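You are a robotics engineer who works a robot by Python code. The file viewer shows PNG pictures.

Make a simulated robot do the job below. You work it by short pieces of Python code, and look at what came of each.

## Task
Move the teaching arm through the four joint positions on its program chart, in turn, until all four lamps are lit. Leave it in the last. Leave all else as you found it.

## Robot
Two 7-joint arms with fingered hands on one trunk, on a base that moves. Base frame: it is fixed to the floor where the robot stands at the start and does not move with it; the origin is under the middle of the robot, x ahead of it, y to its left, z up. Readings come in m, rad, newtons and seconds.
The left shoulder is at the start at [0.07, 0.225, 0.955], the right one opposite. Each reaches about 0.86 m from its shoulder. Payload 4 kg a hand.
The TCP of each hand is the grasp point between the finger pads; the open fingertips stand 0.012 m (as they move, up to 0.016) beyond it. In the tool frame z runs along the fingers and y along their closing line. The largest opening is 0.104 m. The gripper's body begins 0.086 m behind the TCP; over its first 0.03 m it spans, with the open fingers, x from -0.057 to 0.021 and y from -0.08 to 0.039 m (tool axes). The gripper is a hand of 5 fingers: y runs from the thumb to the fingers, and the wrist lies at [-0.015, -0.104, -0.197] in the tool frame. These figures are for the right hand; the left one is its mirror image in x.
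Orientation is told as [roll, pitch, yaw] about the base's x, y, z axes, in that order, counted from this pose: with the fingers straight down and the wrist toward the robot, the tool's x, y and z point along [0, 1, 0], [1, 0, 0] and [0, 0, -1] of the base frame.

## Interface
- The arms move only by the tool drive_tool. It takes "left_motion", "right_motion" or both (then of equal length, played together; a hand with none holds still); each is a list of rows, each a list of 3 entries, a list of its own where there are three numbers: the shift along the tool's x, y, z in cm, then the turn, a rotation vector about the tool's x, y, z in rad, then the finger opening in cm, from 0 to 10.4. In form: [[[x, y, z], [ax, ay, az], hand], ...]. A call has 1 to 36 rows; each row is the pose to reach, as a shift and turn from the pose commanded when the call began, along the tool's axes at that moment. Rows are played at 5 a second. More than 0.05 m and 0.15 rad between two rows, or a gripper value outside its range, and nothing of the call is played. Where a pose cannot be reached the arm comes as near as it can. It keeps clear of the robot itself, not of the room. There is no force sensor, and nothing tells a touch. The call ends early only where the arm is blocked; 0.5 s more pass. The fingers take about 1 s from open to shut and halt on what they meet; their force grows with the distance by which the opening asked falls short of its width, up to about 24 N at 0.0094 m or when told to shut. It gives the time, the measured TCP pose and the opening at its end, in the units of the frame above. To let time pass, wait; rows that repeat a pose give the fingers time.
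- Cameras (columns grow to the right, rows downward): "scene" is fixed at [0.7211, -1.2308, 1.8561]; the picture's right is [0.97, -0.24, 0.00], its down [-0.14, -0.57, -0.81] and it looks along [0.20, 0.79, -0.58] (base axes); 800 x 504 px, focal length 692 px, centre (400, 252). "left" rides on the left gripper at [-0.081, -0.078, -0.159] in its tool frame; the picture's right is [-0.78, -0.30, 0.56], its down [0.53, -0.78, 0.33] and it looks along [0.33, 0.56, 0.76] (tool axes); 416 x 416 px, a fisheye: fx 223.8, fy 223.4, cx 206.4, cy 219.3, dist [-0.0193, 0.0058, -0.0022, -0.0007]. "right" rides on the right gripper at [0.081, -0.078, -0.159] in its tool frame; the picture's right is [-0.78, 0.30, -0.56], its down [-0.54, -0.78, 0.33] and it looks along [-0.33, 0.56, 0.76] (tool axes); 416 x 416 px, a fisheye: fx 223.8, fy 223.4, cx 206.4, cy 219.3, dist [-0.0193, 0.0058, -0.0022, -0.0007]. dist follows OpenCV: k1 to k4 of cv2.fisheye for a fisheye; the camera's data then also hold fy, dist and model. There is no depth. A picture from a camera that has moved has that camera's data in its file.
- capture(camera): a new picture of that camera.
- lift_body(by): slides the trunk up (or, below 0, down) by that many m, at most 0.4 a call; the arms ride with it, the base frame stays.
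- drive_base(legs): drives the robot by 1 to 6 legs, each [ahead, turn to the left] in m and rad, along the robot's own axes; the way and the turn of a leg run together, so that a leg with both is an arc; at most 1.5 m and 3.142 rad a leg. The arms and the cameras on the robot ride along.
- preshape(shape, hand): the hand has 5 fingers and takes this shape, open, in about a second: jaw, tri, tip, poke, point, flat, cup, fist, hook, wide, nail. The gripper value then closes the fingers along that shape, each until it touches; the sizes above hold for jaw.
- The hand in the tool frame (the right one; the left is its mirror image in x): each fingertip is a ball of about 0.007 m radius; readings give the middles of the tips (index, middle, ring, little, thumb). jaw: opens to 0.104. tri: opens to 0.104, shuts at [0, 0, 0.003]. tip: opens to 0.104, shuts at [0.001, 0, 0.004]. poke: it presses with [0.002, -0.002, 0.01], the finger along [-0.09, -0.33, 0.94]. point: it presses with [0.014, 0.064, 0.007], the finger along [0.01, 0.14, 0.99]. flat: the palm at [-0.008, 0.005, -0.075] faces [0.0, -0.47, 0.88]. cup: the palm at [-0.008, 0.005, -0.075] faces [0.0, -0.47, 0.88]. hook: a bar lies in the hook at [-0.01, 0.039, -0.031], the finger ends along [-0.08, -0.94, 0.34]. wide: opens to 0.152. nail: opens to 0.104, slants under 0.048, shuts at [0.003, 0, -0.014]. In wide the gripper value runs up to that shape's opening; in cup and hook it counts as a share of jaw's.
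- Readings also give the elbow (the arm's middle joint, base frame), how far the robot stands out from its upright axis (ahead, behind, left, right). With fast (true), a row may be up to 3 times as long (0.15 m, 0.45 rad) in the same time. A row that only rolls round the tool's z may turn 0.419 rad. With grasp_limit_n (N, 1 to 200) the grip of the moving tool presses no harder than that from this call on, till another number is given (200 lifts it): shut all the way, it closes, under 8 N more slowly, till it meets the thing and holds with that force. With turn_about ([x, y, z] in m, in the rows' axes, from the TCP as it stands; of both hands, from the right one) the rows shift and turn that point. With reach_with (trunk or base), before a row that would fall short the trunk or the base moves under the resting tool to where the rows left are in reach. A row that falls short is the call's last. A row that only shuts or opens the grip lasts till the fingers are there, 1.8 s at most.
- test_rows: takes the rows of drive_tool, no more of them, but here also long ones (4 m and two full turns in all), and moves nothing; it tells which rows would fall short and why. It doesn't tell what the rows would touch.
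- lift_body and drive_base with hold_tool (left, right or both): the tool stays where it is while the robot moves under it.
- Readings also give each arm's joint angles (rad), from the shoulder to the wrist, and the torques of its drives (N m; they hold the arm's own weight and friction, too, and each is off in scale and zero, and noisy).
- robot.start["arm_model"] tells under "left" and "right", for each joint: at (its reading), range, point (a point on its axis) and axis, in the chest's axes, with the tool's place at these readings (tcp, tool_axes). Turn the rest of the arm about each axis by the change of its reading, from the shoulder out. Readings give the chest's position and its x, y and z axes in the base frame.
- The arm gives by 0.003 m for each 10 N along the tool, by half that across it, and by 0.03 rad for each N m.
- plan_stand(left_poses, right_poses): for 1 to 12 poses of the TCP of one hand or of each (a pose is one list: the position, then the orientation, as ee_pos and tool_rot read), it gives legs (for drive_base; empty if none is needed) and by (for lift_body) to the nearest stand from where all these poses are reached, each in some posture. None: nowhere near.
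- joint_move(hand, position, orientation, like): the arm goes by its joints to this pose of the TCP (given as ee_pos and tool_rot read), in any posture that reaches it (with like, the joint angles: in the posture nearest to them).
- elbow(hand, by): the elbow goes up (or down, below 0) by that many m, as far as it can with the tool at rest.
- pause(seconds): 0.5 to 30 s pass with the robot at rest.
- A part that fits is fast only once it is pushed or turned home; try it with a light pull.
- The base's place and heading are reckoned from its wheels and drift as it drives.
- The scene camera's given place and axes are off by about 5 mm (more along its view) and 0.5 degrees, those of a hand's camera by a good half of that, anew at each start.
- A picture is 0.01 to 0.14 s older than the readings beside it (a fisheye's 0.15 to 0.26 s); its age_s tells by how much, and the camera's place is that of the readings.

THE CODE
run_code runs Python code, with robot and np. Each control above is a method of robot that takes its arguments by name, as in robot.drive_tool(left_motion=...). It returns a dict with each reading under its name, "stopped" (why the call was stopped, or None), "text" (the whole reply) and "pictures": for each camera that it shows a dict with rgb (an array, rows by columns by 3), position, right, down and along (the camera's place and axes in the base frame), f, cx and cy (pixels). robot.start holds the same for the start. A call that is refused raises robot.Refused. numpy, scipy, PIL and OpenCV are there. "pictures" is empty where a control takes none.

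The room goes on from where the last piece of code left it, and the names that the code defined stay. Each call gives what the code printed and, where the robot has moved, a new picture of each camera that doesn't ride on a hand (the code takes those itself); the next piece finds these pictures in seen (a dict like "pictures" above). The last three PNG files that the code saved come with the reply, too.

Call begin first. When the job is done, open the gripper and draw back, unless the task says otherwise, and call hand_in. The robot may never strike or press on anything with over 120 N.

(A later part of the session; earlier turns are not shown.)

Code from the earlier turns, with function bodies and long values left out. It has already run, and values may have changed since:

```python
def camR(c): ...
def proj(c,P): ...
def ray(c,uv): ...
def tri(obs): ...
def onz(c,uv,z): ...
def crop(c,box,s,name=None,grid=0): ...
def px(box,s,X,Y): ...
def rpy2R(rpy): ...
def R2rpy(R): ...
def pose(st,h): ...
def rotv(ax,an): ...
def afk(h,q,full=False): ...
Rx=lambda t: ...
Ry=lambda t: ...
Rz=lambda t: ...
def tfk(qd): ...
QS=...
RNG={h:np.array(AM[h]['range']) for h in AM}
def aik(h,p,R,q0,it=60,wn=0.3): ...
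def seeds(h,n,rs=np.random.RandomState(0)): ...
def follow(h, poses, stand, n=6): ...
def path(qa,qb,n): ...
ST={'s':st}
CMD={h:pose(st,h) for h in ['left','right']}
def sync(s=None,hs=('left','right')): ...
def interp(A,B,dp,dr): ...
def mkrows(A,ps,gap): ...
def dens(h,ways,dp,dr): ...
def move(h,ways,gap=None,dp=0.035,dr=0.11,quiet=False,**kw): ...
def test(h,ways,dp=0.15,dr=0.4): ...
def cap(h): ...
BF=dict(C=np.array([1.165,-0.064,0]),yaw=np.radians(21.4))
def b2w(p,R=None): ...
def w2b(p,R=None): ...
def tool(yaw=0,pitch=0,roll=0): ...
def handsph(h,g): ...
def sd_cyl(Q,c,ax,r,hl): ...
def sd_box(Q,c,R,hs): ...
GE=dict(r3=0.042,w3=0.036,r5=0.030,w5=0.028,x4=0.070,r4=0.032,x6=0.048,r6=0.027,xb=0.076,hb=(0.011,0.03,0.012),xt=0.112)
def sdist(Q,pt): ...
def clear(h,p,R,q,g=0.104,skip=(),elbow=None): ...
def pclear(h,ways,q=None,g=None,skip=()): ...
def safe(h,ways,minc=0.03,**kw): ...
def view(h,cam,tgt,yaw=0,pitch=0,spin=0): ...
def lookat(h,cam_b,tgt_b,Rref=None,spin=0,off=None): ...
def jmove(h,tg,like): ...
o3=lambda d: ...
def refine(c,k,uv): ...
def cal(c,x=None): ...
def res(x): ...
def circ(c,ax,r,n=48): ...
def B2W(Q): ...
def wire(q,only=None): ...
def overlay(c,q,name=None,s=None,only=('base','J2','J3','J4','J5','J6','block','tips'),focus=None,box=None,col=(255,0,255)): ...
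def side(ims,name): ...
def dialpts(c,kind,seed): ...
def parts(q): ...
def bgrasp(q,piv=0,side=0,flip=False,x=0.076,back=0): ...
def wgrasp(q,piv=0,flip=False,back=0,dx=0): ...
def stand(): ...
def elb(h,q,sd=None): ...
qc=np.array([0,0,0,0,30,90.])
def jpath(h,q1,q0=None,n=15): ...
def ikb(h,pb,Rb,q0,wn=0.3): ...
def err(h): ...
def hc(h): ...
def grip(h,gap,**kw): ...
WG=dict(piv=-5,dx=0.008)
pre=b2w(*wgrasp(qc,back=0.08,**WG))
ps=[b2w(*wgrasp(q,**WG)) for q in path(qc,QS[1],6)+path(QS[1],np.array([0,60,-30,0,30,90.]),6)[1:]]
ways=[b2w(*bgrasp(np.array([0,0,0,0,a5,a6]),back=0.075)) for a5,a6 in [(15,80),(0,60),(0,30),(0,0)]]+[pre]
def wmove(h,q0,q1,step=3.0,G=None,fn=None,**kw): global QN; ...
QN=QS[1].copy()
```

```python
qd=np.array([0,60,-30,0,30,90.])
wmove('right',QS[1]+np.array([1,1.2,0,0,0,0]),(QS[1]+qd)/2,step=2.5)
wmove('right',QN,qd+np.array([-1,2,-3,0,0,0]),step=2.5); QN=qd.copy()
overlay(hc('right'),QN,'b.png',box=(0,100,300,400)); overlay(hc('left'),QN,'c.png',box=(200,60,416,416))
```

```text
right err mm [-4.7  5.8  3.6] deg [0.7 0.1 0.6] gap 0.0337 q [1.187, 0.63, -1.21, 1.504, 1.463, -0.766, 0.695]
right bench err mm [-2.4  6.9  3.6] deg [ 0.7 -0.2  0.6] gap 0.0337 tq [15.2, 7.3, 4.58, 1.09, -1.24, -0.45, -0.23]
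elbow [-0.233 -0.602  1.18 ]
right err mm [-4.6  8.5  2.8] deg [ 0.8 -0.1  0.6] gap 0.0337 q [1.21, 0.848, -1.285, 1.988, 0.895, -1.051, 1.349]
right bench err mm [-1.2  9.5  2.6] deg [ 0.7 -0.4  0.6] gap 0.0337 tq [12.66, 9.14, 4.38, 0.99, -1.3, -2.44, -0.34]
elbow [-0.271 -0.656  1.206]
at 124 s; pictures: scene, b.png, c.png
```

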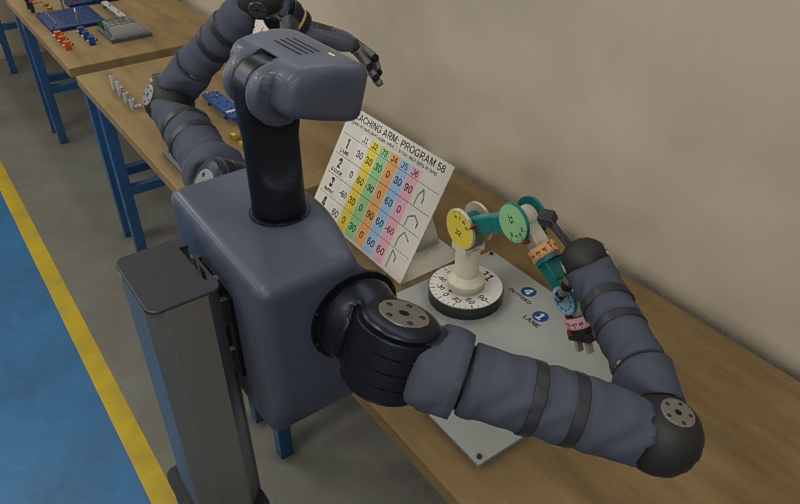

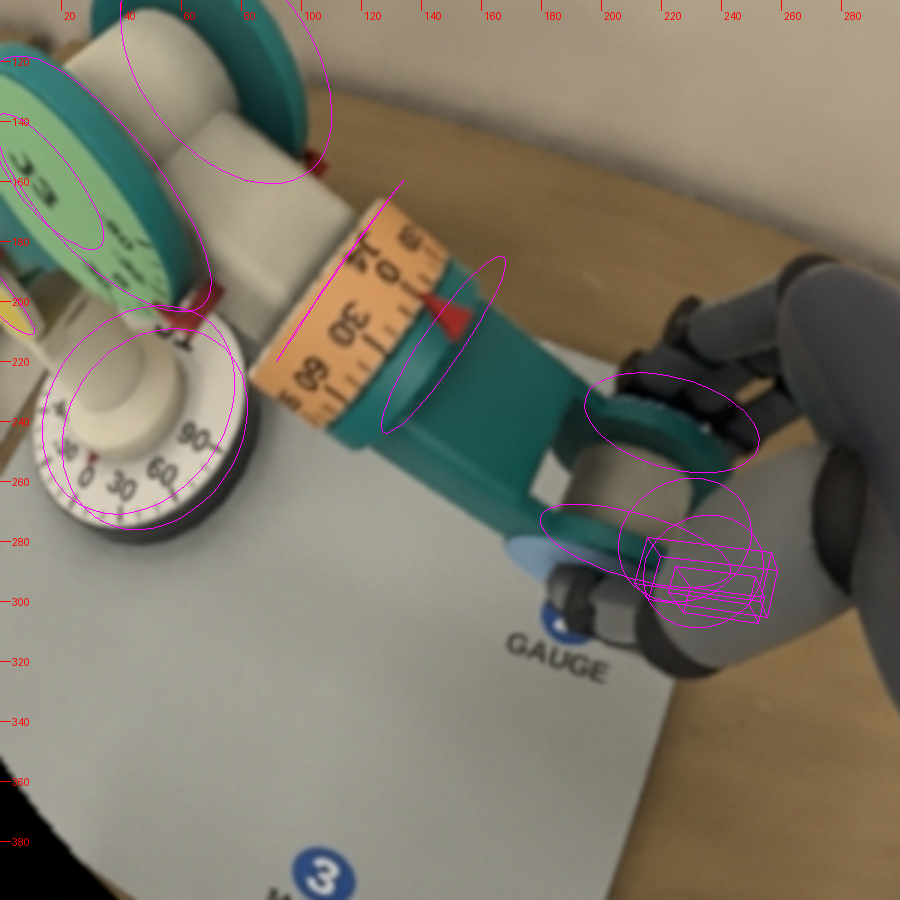

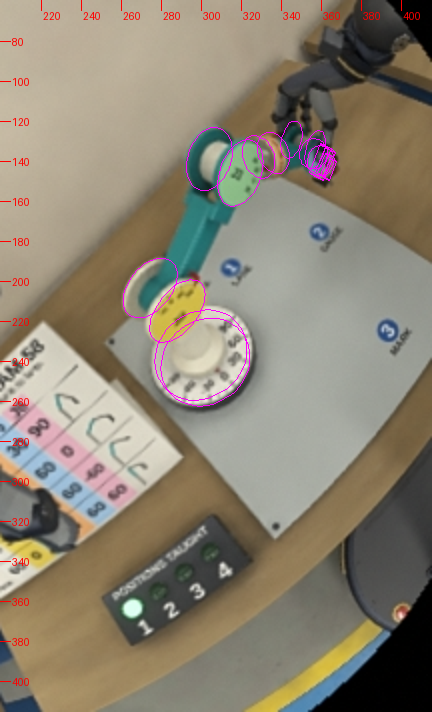

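```python
def shift(h,db,**kw):
    return move(h,[(CMD[h][0]+Rz(BF['yaw'])@np.array(db,float),CMD[h][1])],**kw)
shift('right',[0.006,-0.009,-0.002],dp=0.004); err('right')
shift('right',[0.0,0.009,0.002],dp=0.004); err('right')
grip('right',8.5); err('right')
move('right',[b2w(*wgrasp(qd,piv=-5,dx=0.008,back=0.09))],dp=0.02); err('right')
def sc_():
    return hc('scene')
overlay(hc('right'),QN,'b.png',box=(0,100,300,400)); overlay(sc_(),QN,'c.png')
```

```text
right err mm [-7.6  9.8  3. ] deg [ 0.8 -0.3  0.9] gap 0.0337 q [1.208, 0.859, -1.281, 1.97, 0.911, -1.033, 1.319]
right bench err mm [-3.5 11.9  3. ] deg [ 0.5 -0.5  1. ] gap 0.0337 tq [13.07, 10.63, 5.12, -0.47, -1.81, -2.43, -0.26]
right err mm [-2.9  1.6  2.4] deg [0.4 0.  0.3] gap 0.0337 q [1.211, 0.841, -1.281, 1.963, 0.908, -1.052, 1.328]
right bench err mm [-1.8  2.7  2.4] deg [ 0.3 -0.   0.3] gap 0.0337 tq [13.64, 4.88, 5.55, 2.18, -1.08, -0.49, -0.05]
None 0.086 [[0.0062, 0.0493, 0.0049], [-0.0107, 0.0503, 0.0041], [-0.0265, 0.0504, 0.0007], [-0.0427, 0.0497, -0.015], [0.0, -0.0513, 0.0034]]
right bench err mm [-0.1 -0.2  0.2] deg [ 0.  -0.1  0.1] gap 0.086 tq [14.56, 1.63, 6.6, 5.03, -0.46, 0.79, 0.17]
right err mm [ 0.6 -1.3  0.4] deg [-0.2 -0.1 -0. ] gap 0.086 q [1.363, 0.934, -1.203, 1.97, 1.159, -1.138, 1.194]
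right bench err mm [ 0.1 -1.3  0.1] deg [-0.2 -0.1 -0. ] gap 0.086 tq [13.75, 0.78, 6.36, 3.6, -0.44, 0.88, 0.27]
at 132 s; pictures: scene, b.png, c.png
```

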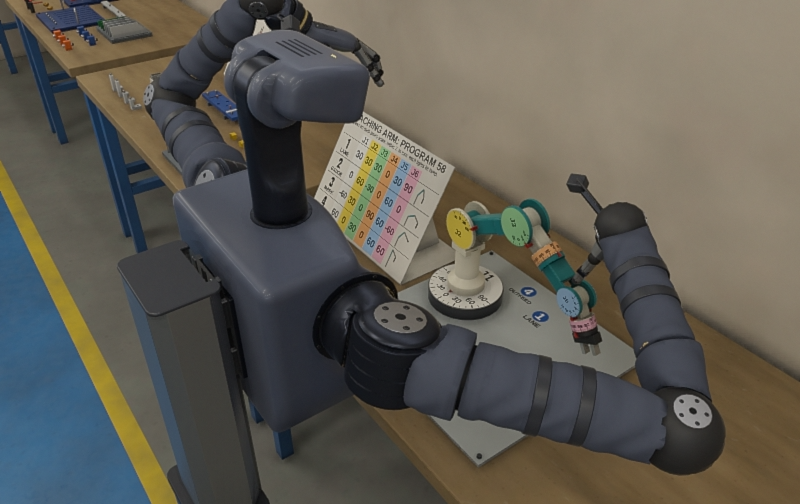

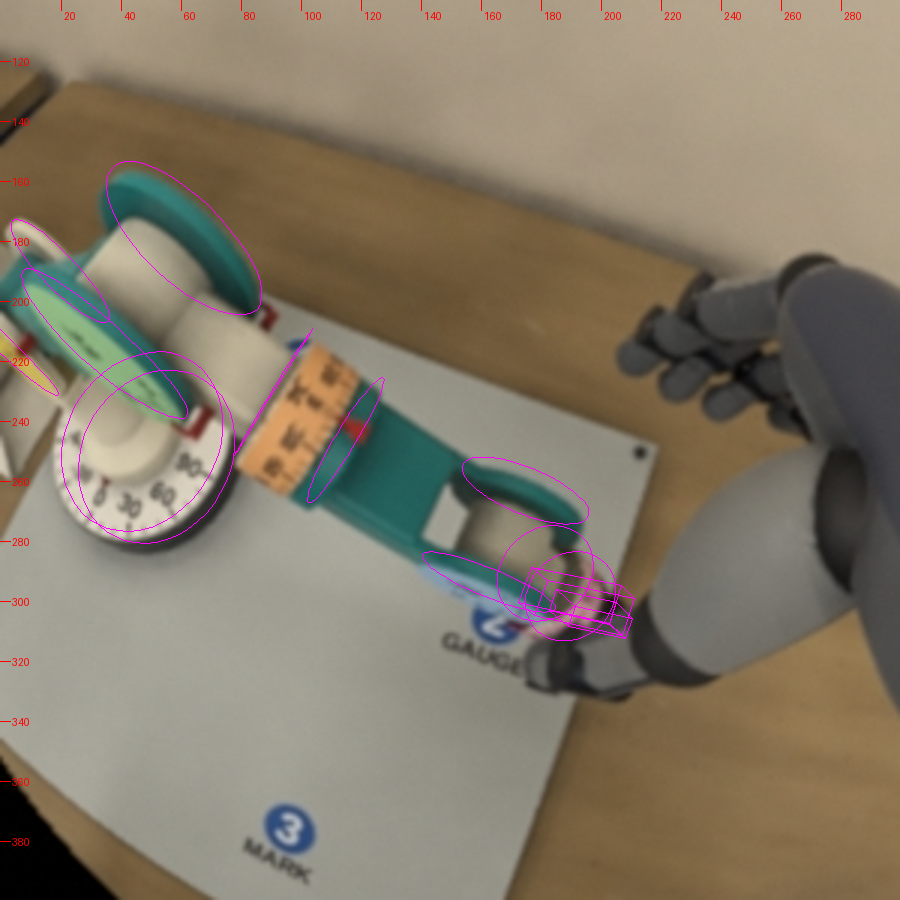

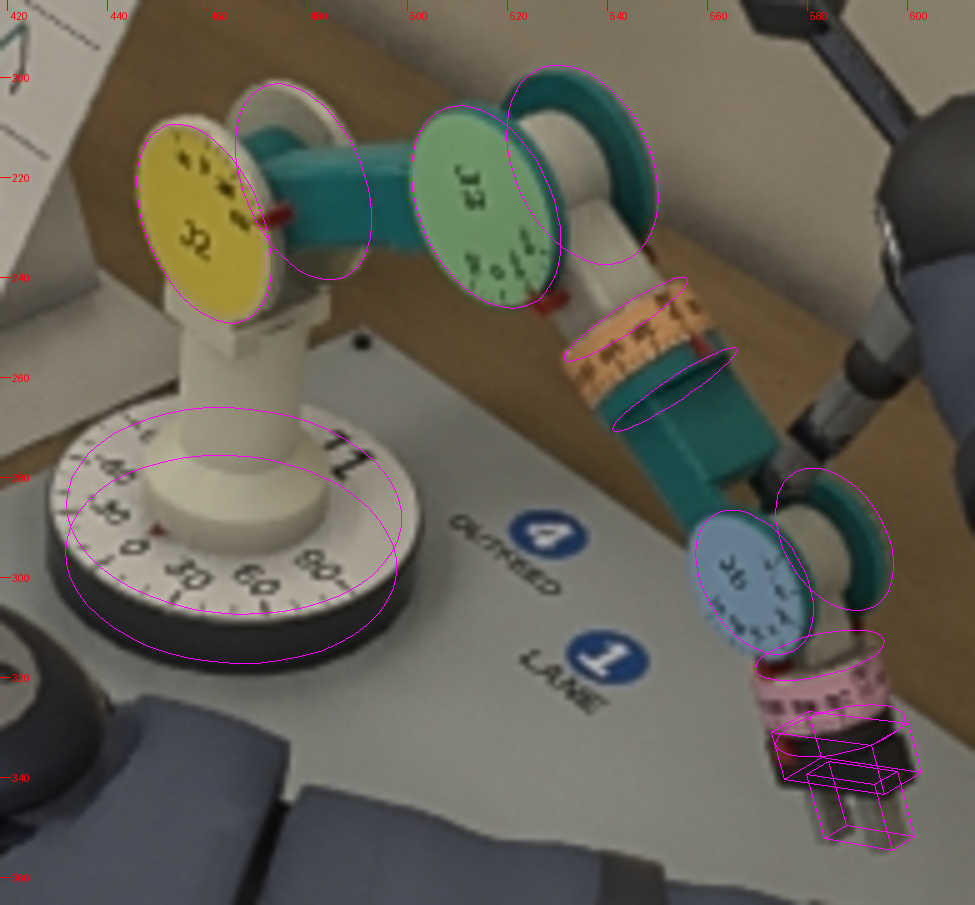

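```python
qd=np.array([-0.4,60,-29.6,0,30,90.]); QN=qd.copy()
qe=qd.copy(); qe[4]=60; qf=qe.copy(); qf[5]=0
for piv in [-15,-25,-35]:
    qq=path(qd,qe,3)+path(qe,qf,6)[1:]
    ps=[bgrasp(qd,piv=piv,back=0.06)]+[bgrasp(q,piv=piv) for q in qq]+[bgrasp(qf,piv=piv,back=0.07)]
    b=follow('right',ps,stand(),8)
    print(piv,None if b is None else (b[0],[elb('right',j).round(2).tolist() for j in b[1][::2]]))
    print([clear('right',*bgrasp(q,piv=piv),q,0.05,skip=('block','tips','J6')) for q in qq], clear('right',*ps[0],qd,0.085),clear('right',*ps[1],qd,0.085))
```

```text
-15 (np.float64(0.3018514374734134), [[-0.47, -0.45, 0.95], [-0.44, -0.4, 0.96], [-0.47, -0.43, 0.95], [-0.47, -0.56, 0.98], [-0.33, -0.67, 1.15]])
[(0.0244, 'J6', 22), (0.0244, 'J6', 22), (0.0244, 'J6', 22), (0.0244, 'J6', 22), (0.0244, 'J6', 22), (0.0244, 'J6', 22), (0.0244, 'J6', 22), (0.0244, 'J6', 22)] (0.0424, 'J6', 0) (0.0175, 'block', 20)
-25 (np.float64(0.2579430580057369), [[-0.45, -0.42, 0.95], [-0.43, -0.38, 0.96], [-0.46, -0.42, 0.95], [-0.45, -0.56, 0.98], [-0.3, -0.68, 1.2]])
[(0.0222, 'J6', 22), (0.0222, 'J6', 22), (0.0222, 'J6', 22), (0.0222, 'J6', 22), (0.0222, 'J6', 22), (0.0222, 'J6', 22), (0.0222, 'J6', 22), (0.0222, 'J6', 22)] (0.0392, 'J6', 0) (0.0175, 'block', 20)
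-35 (np.float64(0.2131663208624373), [[-0.42, -0.39, 0.96], [-0.42, -0.36, 0.96], [-0.44, -0.4, 0.95], [-0.43, -0.54, 0.98], [-0.36, -0.66, 1.09]])
[(0.0193, 'J6', 22), (0.0193, 'J6', 22), (0.0193, 'J6', 22), (0.0193, 'J6', 22), (0.0193, 'J6', 22), (0.0193, 'J6', 22), (0.0193, 'J6', 22), (0.0193, 'J6', 22)] (0.0342, 'J5', 0) (0.0175, 'block', 20)
at 132 s; pictures: none, as the robot has not moved
```

```python
def lift(by):
    s=robot.lift_body(by=by); ST['s']=s; sync(s); print(s['stopped'],s['chest position'])
lift(0.06)
BG=dict(piv=-25,x=0.076,back=0.001)
pre=b2w(*bgrasp(qd,piv=-25,back=0.06))
mid=b2w(*bgrasp(qd,piv=-35,side=-45,back=0.10))
print(w2b(mid[0]),np.degrees(R2rpy(w2b(*mid)[1])))
print(safe('right',[mid,pre],minc=0.02)); print(w2b(ST['s']['right_elbow']))
test('right',[b2w(*bgrasp(q,**BG)) for q in qq]); err('right')
overlay(hc('right'),QN,'b.png',box=(0,100,300,400))
```

```text
None [0.7045, -0.4571, 1.3406]
[-0.06044919 -0.36167052  1.06757532] [ 33.11503891 -20.44264975 -41.40679362]
right err mm [0.  0.9 1.5] deg [ 0.1  0.1 -0.1] gap 0.086 q [0.408, 0.255, -1.253, 1.662, -1.101, -1.988, 2.496]
True
[-0.35675379 -0.4895354   1.043     ]
8 every row is in reach
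right fingertips at the last pose, as now bent (base frame): [[1.306, -0.326, 0.984], [1.31, -0.332, 0.969], [1.313, -0.341, 0.956], [1.321, -0.36, 0.948], [1.214, -0.365, 0.979]]
right bench err mm [0.  1.3 1.7] deg [0.2 0.1 0. ] gap 0.086 tq [9.9, -1.26, 1.95, 8.32, -0.92, 0.04, 0.1]
at 137 s; pictures: scene, b.png
```

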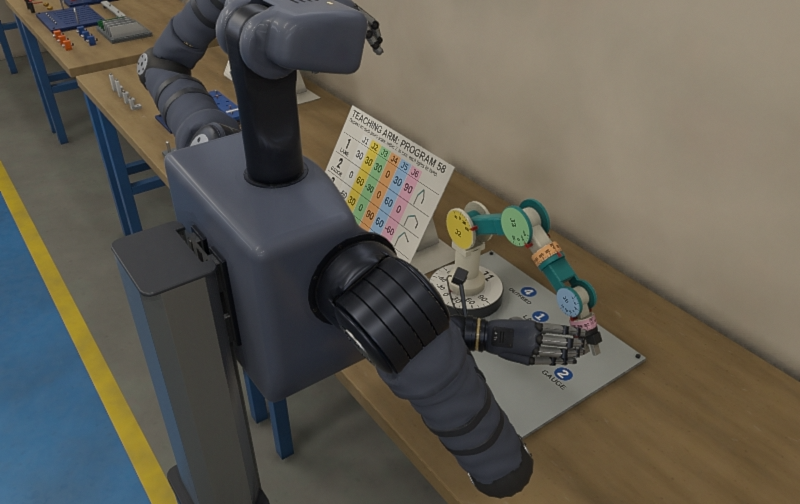

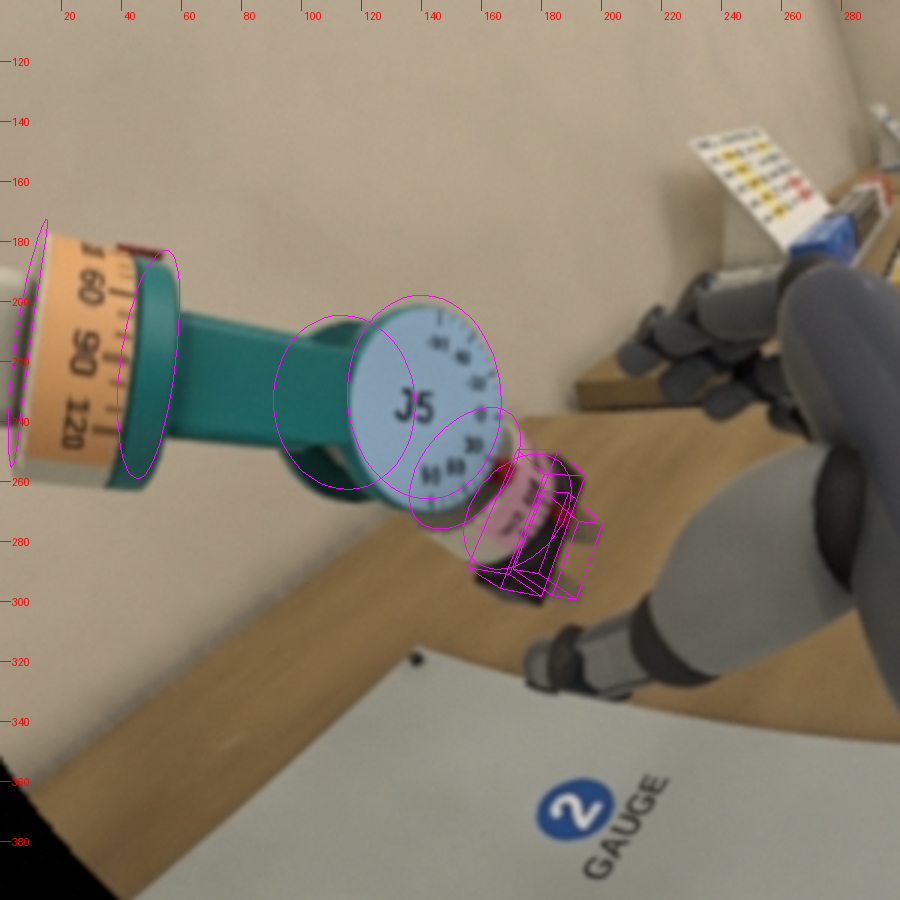

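```python
move('right',[b2w(*bgrasp(qd,**BG))],dp=0.012); err('right')
grip('right',3.6)
overlay(hc('right'),QN,'a.png',box=(60,140,300,380))
wmove('right',qd,qe,step=4,G=BG,fn=bgrasp)
wmove('right',qe,qf,step=4.5,G=BG,fn=bgrasp)
robot.pause(seconds=1)
overlay(hc('right'),QN,'b.png',box=(0,100,300,400)); overlay(hc('left'),QN,'c.png',box=(200,60,416,416))
```

```text
right err mm [0.8 2.2 0.8] deg [0.1 0.2 0.1] gap 0.086 q [0.396, 0.195, -1.094, 1.466, -1.115, -1.78, 2.559]
right bench err mm [0.9 1.5 0.5] deg [0.2 0.1 0.1] gap 0.086 tq [10.56, -1.4, 2.1, 8.36, -1.1, -0.04, 0.12]
None 0.0428 [[0.0065, 0.0294, 0.0043], [-0.0107, 0.0314, 0.0043], [-0.0264, 0.022, -0.0003], [-0.0425, 0.0247, -0.0123], [-0.0003, -0.0323, 0.0029]]
right err mm [-0.2 -0.2  0.7] deg [ 0.5  0.2 -0. ] gap 0.0435 q [0.314, 0.106, -0.922, 1.599, -0.911, -1.67, 2.775]
right bench err mm [-0.3 -0.1  0.7] deg [ 0.5  0.  -0. ] gap 0.0435 tq [11.97, -3.3, 1.06, 9.95, -1.49, 0.59, 0.23]
elbow [-0.378 -0.439  1.029]
right err mm [-1.3  0.8  0.8] deg [ 0.4  0.2 -0.3] gap 0.0433 q [0.731, 0.866, -1.297, 1.555, -0.234, 0.147, 2.519]
right bench err mm [0.7 1.8 1.4] deg [ 0.4  0.1 -0.3] gap 0.0433 tq [13.76, 5.7, 5.97, 6.94, 0.28, 0.61, 0.15]
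elbow [-0.334 -0.663  1.173]
at 149 s; pictures: scene, a.png, b.png, c.png
```

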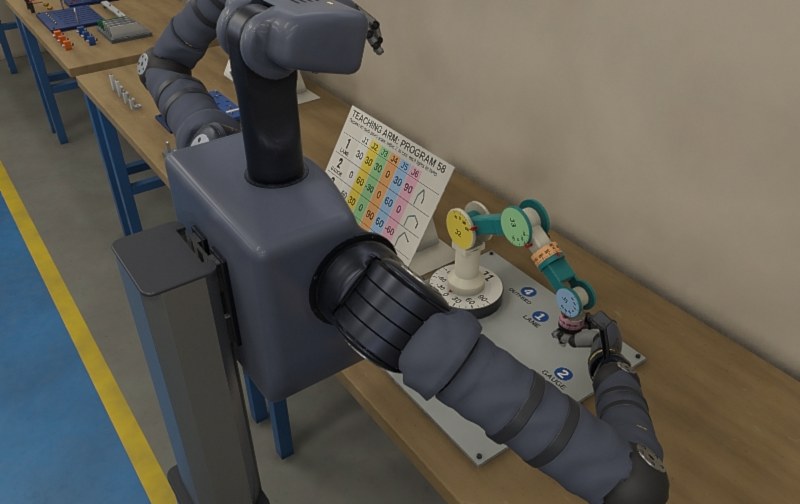

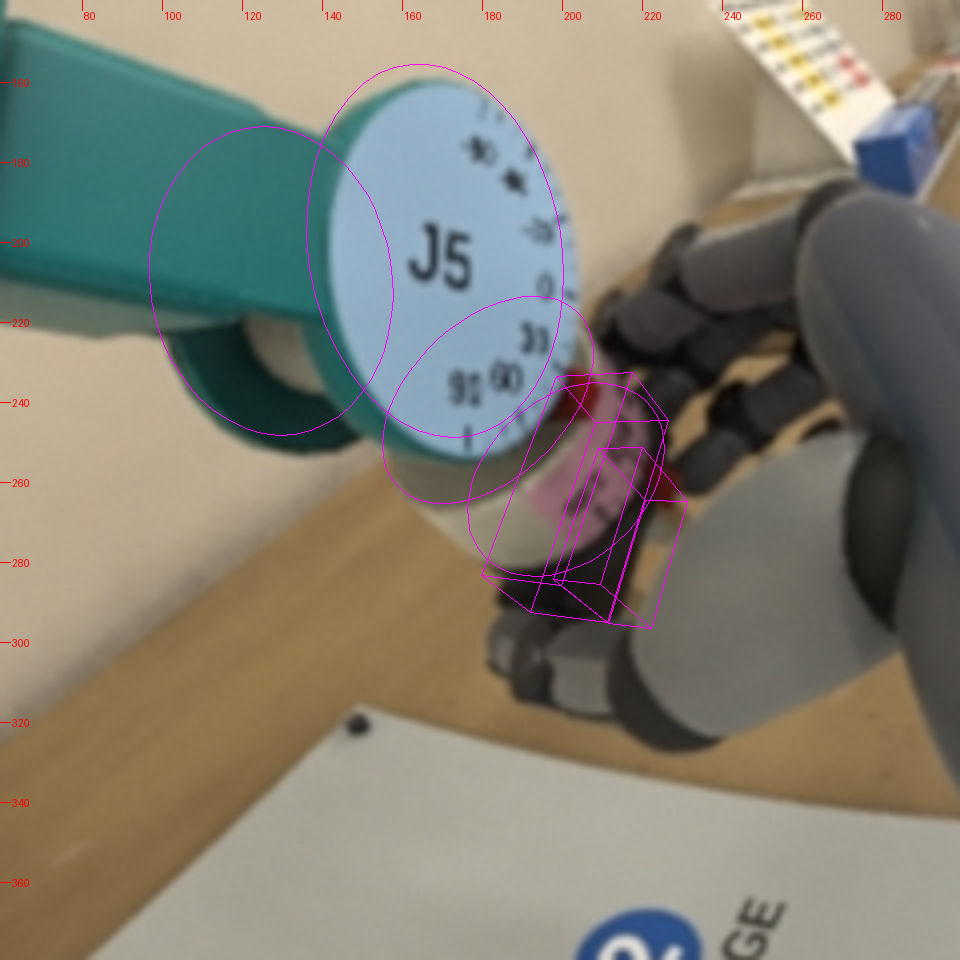

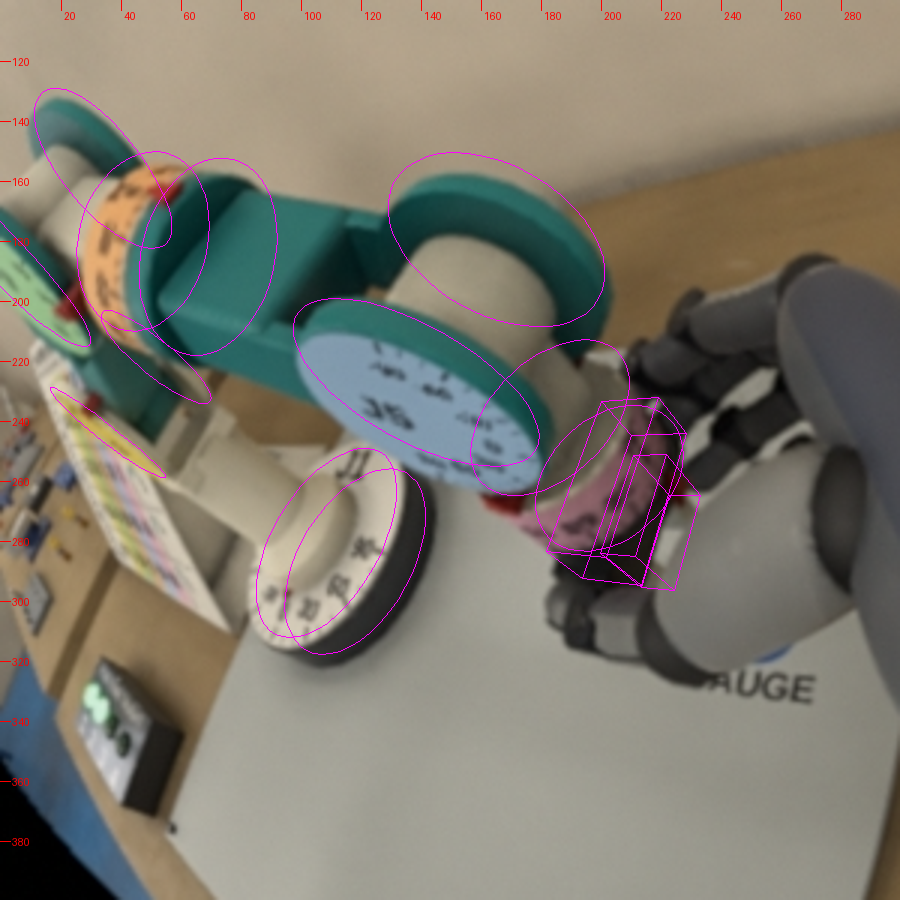

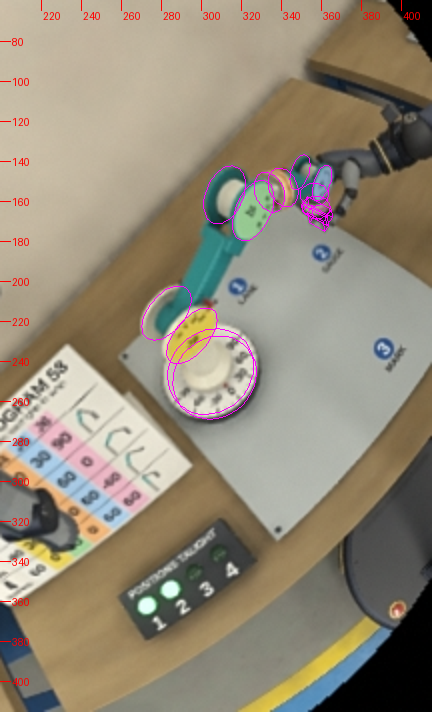

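```python
qg=qf.copy(); qg[5]=-60
test('right',[b2w(*bgrasp(q,**BG)) for q in path(qf,qg,7)[1:]])
sd=stand()
def plan(h,qlist,fn,sd,n=6,**G):
    qq=[qlist[0]]
    for a_,b_ in zip(qlist[:-1],qlist[1:]): qq+=path(a_,b_,max(2,int(np.abs(b_-a_).max()/20)+1))[1:]
    G2=dict(G); G2['back']=0.06
    ps=[fn(qq[0],**G2)]+[fn(q,**G) for q in qq]
    b=follow(h,ps,sd,n)
    if b is None: return None
    J=b[1]; m=np.minimum(J-RNG[h][:,0],RNG[h][:,1]-J); i,j=np.unravel_index(m.argmin(),m.shape)
    cl=min([clear(h,*p,q,0.042,skip=('J5','fore2','block','tips','J6') ,elbow=elb(h,j_,sd)) for p,q,j_ in zip(ps[1:],qq,J[1:])],key=lambda t:t[0])
    return round(float(b[0]),2),(int(i),int(j)+1),cl,J[0].round(1).tolist(),J[-1].round(1).tolist()
A_=lambda *x:np.array(x,float)
for z in [1.2,1.34]:
  s2=(sd[0],sd[1],z,sd[3])
  for piv in [-15,0,20]:
    for nm,ql in [('direct',[qg,QS[3]]),('J1first',[qg,A_(-45,30,0,20,60,-60),QS[3]]),('J4first',[qg,A_(0,30,0,50,60,-60),QS[3]])]:
        print(z,piv,nm,plan('left',ql,wgrasp,s2,piv=piv))
```

```text
6 right hand would fall short: row 6 (row 6: the arm is stretched; short by 0.0 m and 0.157 rad; the last pose is in reach with the trunk moved by -0.1 m; with reach_with the robot looks for a place from which the rows are in reach)
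right fingertips at the last pose, as now bent (base frame): [[1.262, -0.318, 0.985], [1.269, -0.318, 0.969], [1.278, -0.328, 0.956], [1.295, -0.328, 0.948], [1.256, -0.38, 0.978]]
1.2 -15 direct None
1.2 -15 J1first None
1.2 -15 J4first None
1.2 0 direct None
1.2 0 J1first None
1.2 0 J4first None
1.2 20 direct None
1.2 20 J1first None
1.2 20 J4first None
1.34 -15 direct (0.04, (0, 2), (0.0133, 'J5', 22), [1.0, -0.4, -0.9, 1.2, -0.1, -1.9, 0.8], [-0.1, 0.6, -0.2, 1.9, -0.6, 1.2, 0.9])
1.34 -15 J1first None
1.34 -15 J4first (0.09, (6, 7), (0.0133, 'J5', 22), [1.5, -0.2, -1.6, 1.2, 0.8, -1.7, 1.3], [1.3, 1.0, -2.2, 1.9, -2.5, -1.2, 2.9])
1.34 0 direct None
1.34 0 J1first None
1.34 0 J4first None
1.34 20 direct None
1.34 20 J1first None
1.34 20 J4first None
at 149 s; pictures: scene
```

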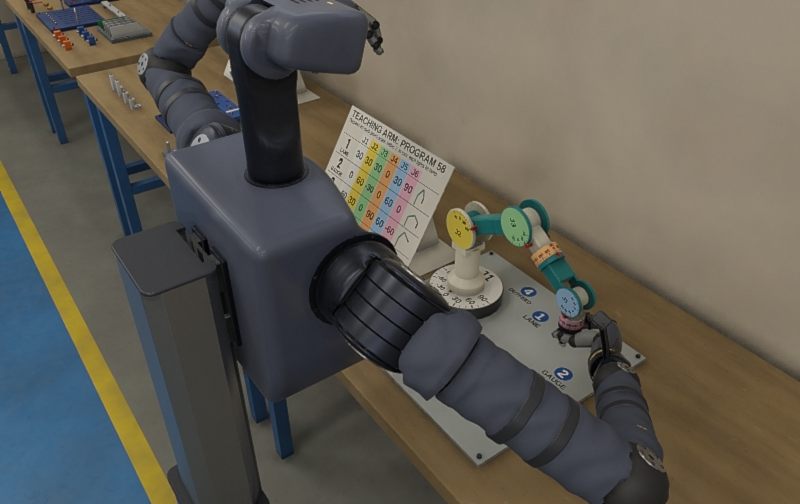

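```python
grip('right',7.0)
keep=CMD['right']
s=robot.lift_body(by=-0.13,hold_tool='right'); ST['s']=s; sync(s); print(s['stopped'],s['chest position'],1000*(CMD['right'][0]-keep[0]),w2b(s['right_elbow']),w2b(s['left_ee_pos']),w2b(s['left_elbow']))
move('right',[keep],dp=0.01)
t=test('right',[b2w(*bgrasp(q,**BG)) for q in path(qf,qg,7)[1:]])
if 'every row' in t['text']:
    grip('right',3.6)
    wmove('right',qf,qg,step=4,G=BG,fn=bgrasp)
overlay(hc('right'),QN,'b.png',box=(0,100,300,400)); overlay(hc('left'),QN,'c.png',box=(200,0,416,416))
```

```text
None 0.0719 [[0.0054, 0.042, 0.0045], [-0.011, 0.0421, 0.0034], [-0.0268, 0.0408, 0.0001], [-0.0419, 0.0436, -0.0129], [-0.0003, -0.043, 0.0026]]
None [0.7057, -0.4562, 1.2097] [-2.18314439  2.44045717  2.60760704] [-0.31176713 -0.69453015  1.1557    ] [-0.20767122  0.12069093  1.2906    ] [-0.46457058  0.3521458   1.2543    ]
right err mm [ 0.7 -1.  -1.3] deg [-0.1  0.3  0.4] gap 0.0718 q [1.309, 1.03, -1.751, 1.826, 0.091, 0.026, 2.532]
6 every row is in reach
right fingertips at the last pose, as now bent (base frame): [[1.265, -0.308, 0.982], [1.273, -0.309, 0.967], [1.283, -0.311, 0.954], [1.301, -0.311, 0.946], [1.256, -0.393, 0.977]]
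None 0.0437 [[0.0059, 0.0313, 0.0042], [-0.0104, 0.0317, 0.0043], [-0.0274, 0.0243, -0.0001], [-0.0426, 0.0254, -0.0123], [-0.0006, -0.0308, 0.0024]]
right err mm [ 2.  -0.4 -1.6] deg [ 0.1 -0.2  0. ] gap 0.044 q [1.405, 0.377, -1.937, 0.593, -0.094, 1.587, 2.47]
right bench err mm [ 1.7 -1.2 -1.5] deg [ 0.  -0.2  0. ] gap 0.0435 tq [20.02, 0.52, 3.32, 2.18, 0.91, 0.4, 0.03]
elbow [-0.182 -0.526  1.152]
at 159 s; pictures: scene, b.png, c.png
```

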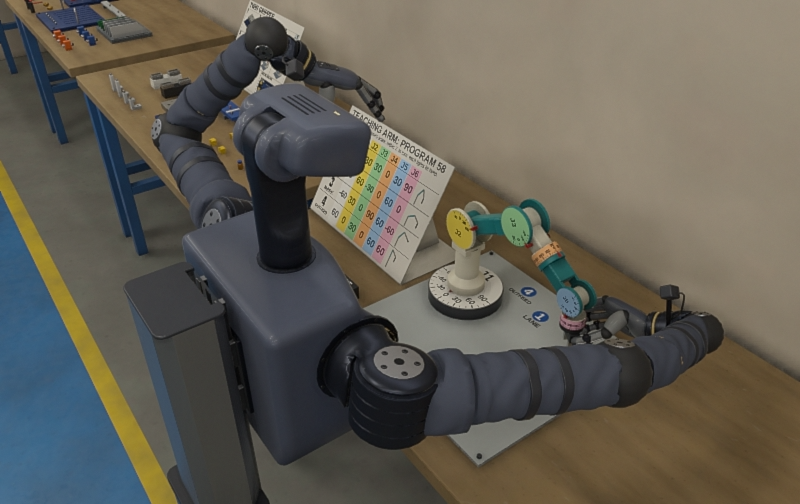

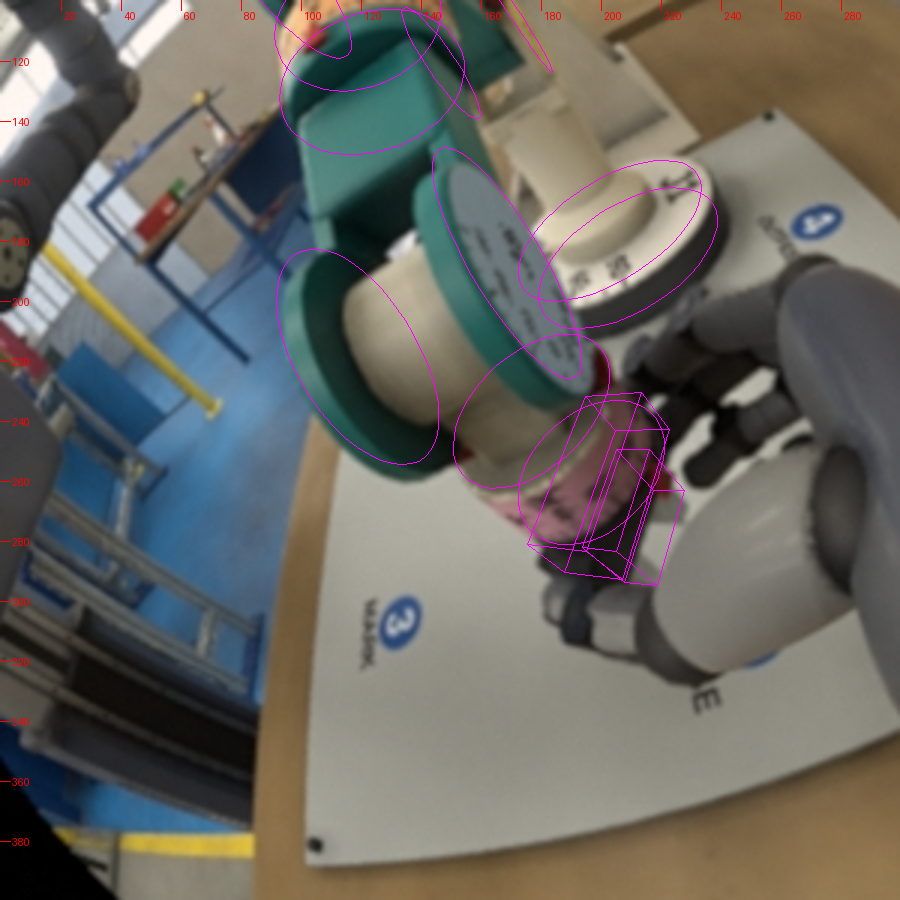

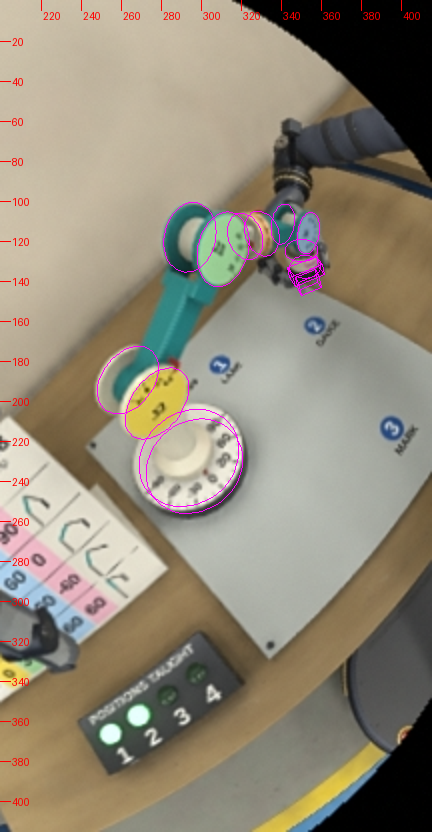

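```python
grip('right',8.5)
def q6(q,v): q=q.copy(); q[5]=v; return q
ways=[b2w(*bgrasp(q6(qg,v),piv=-25,back=bk)) for v,bk in [(-45,0.025),(-25,0.05),(0,0.08)]]
print(safe('right',ways,minc=0.008))
overlay(sc_(),QN,'a.png')
WG=dict(piv=0,dx=0.008,back=0.002)
pre=b2w(*wgrasp(qg,piv=0,dx=0.008,back=0.08))
qh=A_(0,30,0,90,60,-60)
print(plan('right',[qg,qh],wgrasp,stand(),piv=0),plan('right',[qg,qh],wgrasp,stand(),piv=30))
print(pclear('right',[pre]))
test('right',[pre]+[b2w(*wgrasp(q,**WG)) for q in path(qg,qh,8)])
```

```text
None 0.0875 [[0.0057, 0.049, 0.0036], [-0.0122, 0.0497, 0.0047], [-0.0269, 0.0495, 0.001], [-0.0425, 0.047, -0.0135], [-0.0004, -0.0501, 0.0031]]
right err mm [ 3.2 -0.7 -2.7] deg [-0.2  0.   0.1] gap 0.0874 q [1.518, 1.18, -1.916, 1.801, 0.012, 0.215, 2.663]
True
(0.22, (3, 4), (0.004, 'table', 47), [0.8, 0.5, -0.3, 2.0, 0.9, -1.7, 0.9], [0.4, 0.1, -0.9, 1.9, -1.6, -1.3, 1.9]) (0.22, (5, 2), (-0.007, 'table', 47), [0.5, 0.2, 0.2, 1.9, 1.0, -1.6, 0.7], [0.1, -0.2, -0.3, 1.8, 0.1, 0.5, 0.3])
(0.029, 'J5', 0)
10 right hand would fall short: row 1, 2, 3, 4, 5 (row 1: joint 3, 7 at its end (1 is at the shoulder); short by 0.01 m and 0.052 rad; another posture of the arm reaches the last pose; with reach_with the robot looks for a place from which the rows are in reach)
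right fingertips at the last pose, as now bent (base frame): [[1.249, -0.301, 1.171], [1.256, -0.315, 1.162], [1.257, -0.328, 1.154], [1.247, -0.344, 1.144], [1.231, -0.259, 1.081]]
at 164 s; pictures: scene, a.png
```

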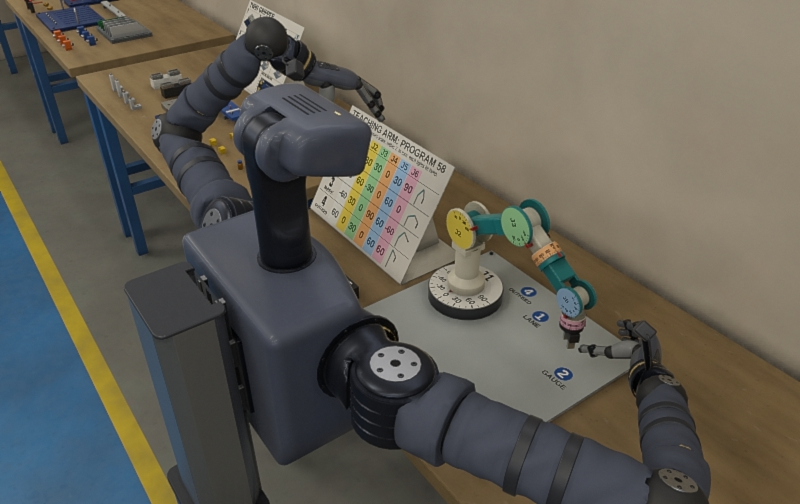

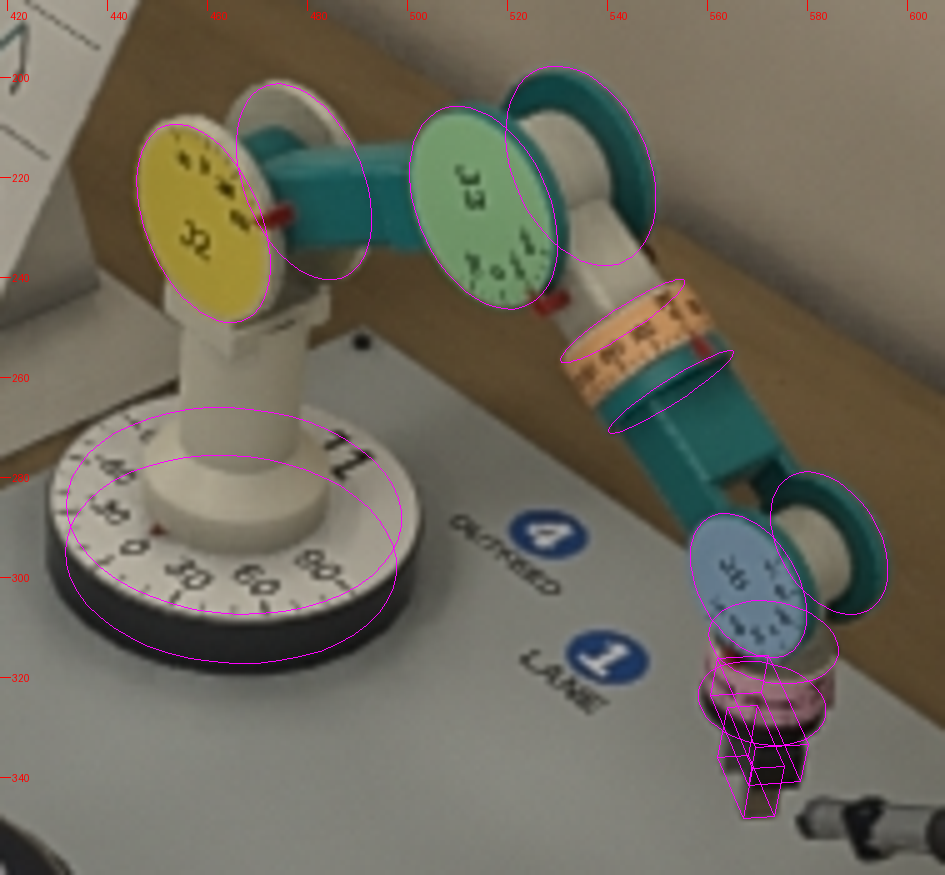

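```python
lift(0.10)
cand=[[b2w([-0.03,-0.40,1.13],tool(yaw=0,pitch=-50,roll=r_)),pre] for r_ in (30,45,10)]
for w_ in cand:
    print(pclear('right',w_))
    t=test('right',w_+[b2w(*wgrasp(q,**WG)) for q in path(qg,qh,8)])
    if 'every row' in t['text']:
        print(safe('right',w_,minc=0.02)); break
print(w2b(ST['s']['right_elbow']))
```

```text
None [0.7052, -0.4567, 1.3094]
(0.0497, 'J5', 5)
14 every row is in reach
right fingertips at the last pose, as now bent (base frame): [[1.248, -0.301, 1.172], [1.255, -0.315, 1.163], [1.256, -0.329, 1.155], [1.246, -0.345, 1.145], [1.231, -0.26, 1.082]]
right err mm [-0.2  0.2 -0. ] deg [0.1 0.2 0.3] gap 0.0874 q [1.499, 1.016, -1.52, 1.977, 1.173, -0.834, 1.283]
True
[-0.3022102 -0.6929317  1.2916   ]
at 170 s; pictures: scene
```

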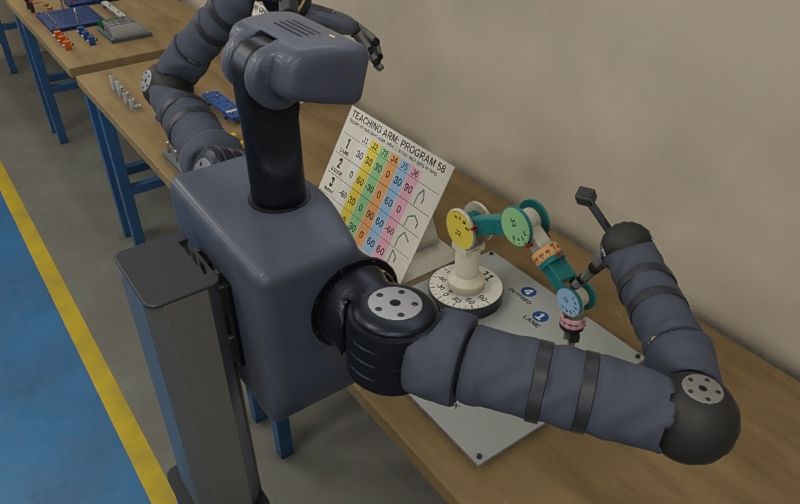

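```python
move('right',[b2w(*wgrasp(qg,**WG))],dp=0.015); err('right')
grip('right',2.6)
qi=A_(0,28.5,2.5,0,60,-60)
wmove('right',qg,qi,step=2)
overlay(hc('right'),A_(0,30,0,0,60,-60),'a.png',box=(0,100,300,400))
wmove('right',qi,A_(0,30,0,30,60,-60),step=3)
overlay(hc('right'),QN,'b.png',box=(0,100,300,400)); overlay(hc('left'),QN,'c.png',box=(200,0,416,416))
```

```text
right err mm [-0.2 -1.5 -0.5] deg [0.1 0.1 0.3] gap 0.0874 q [1.344, 0.904, -1.545, 1.951, 0.909, -0.785, 1.456]
right bench err mm [-1.  -1.4 -0.2] deg [0.1 0.1 0.3] gap 0.0874 tq [14.38, 1.97, 6.67, 4.26, -0.3, 0.8, 0.16]
None 0.0331 [[0.0068, 0.0254, 0.004], [-0.0108, 0.0252, 0.0041], [-0.0278, 0.0252, 0.0], [-0.0438, 0.0191, -0.0119], [0.0003, -0.0281, 0.0025]]
right err mm [ 4.3 -7.2 -4. ] deg [-0.5 -0.  -0.4] gap 0.0331 q [1.468, 0.728, -1.492, 1.939, 0.97, -0.974, 1.553]
right bench err mm [ 1.4 -8.3 -3.9] deg [-0.4  0.2 -0.3] gap 0.0331 tq [18.01, -5.91, 9.94, 6.44, -0.07, 3.78, 0.61]
elbow [-0.233 -0.629  1.277]
right err mm [ 0.8 -4.3 -2.6] deg [-0.3  0.2  0.2] gap 0.0328 q [1.285, 0.681, -1.555, 2.175, 0.087, -1.299, 2.033]
right bench err mm [-0.7 -4.2 -2.7] deg [-0.2  0.3  0.2] gap 0.0341 tq [16.48, -2.01, 7.7, 5.76, -1.78, 1.16, 0.39]
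elbow [-0.23  -0.613  1.229]
at 181 s; pictures: scene, a.png, b.png, c.png
```

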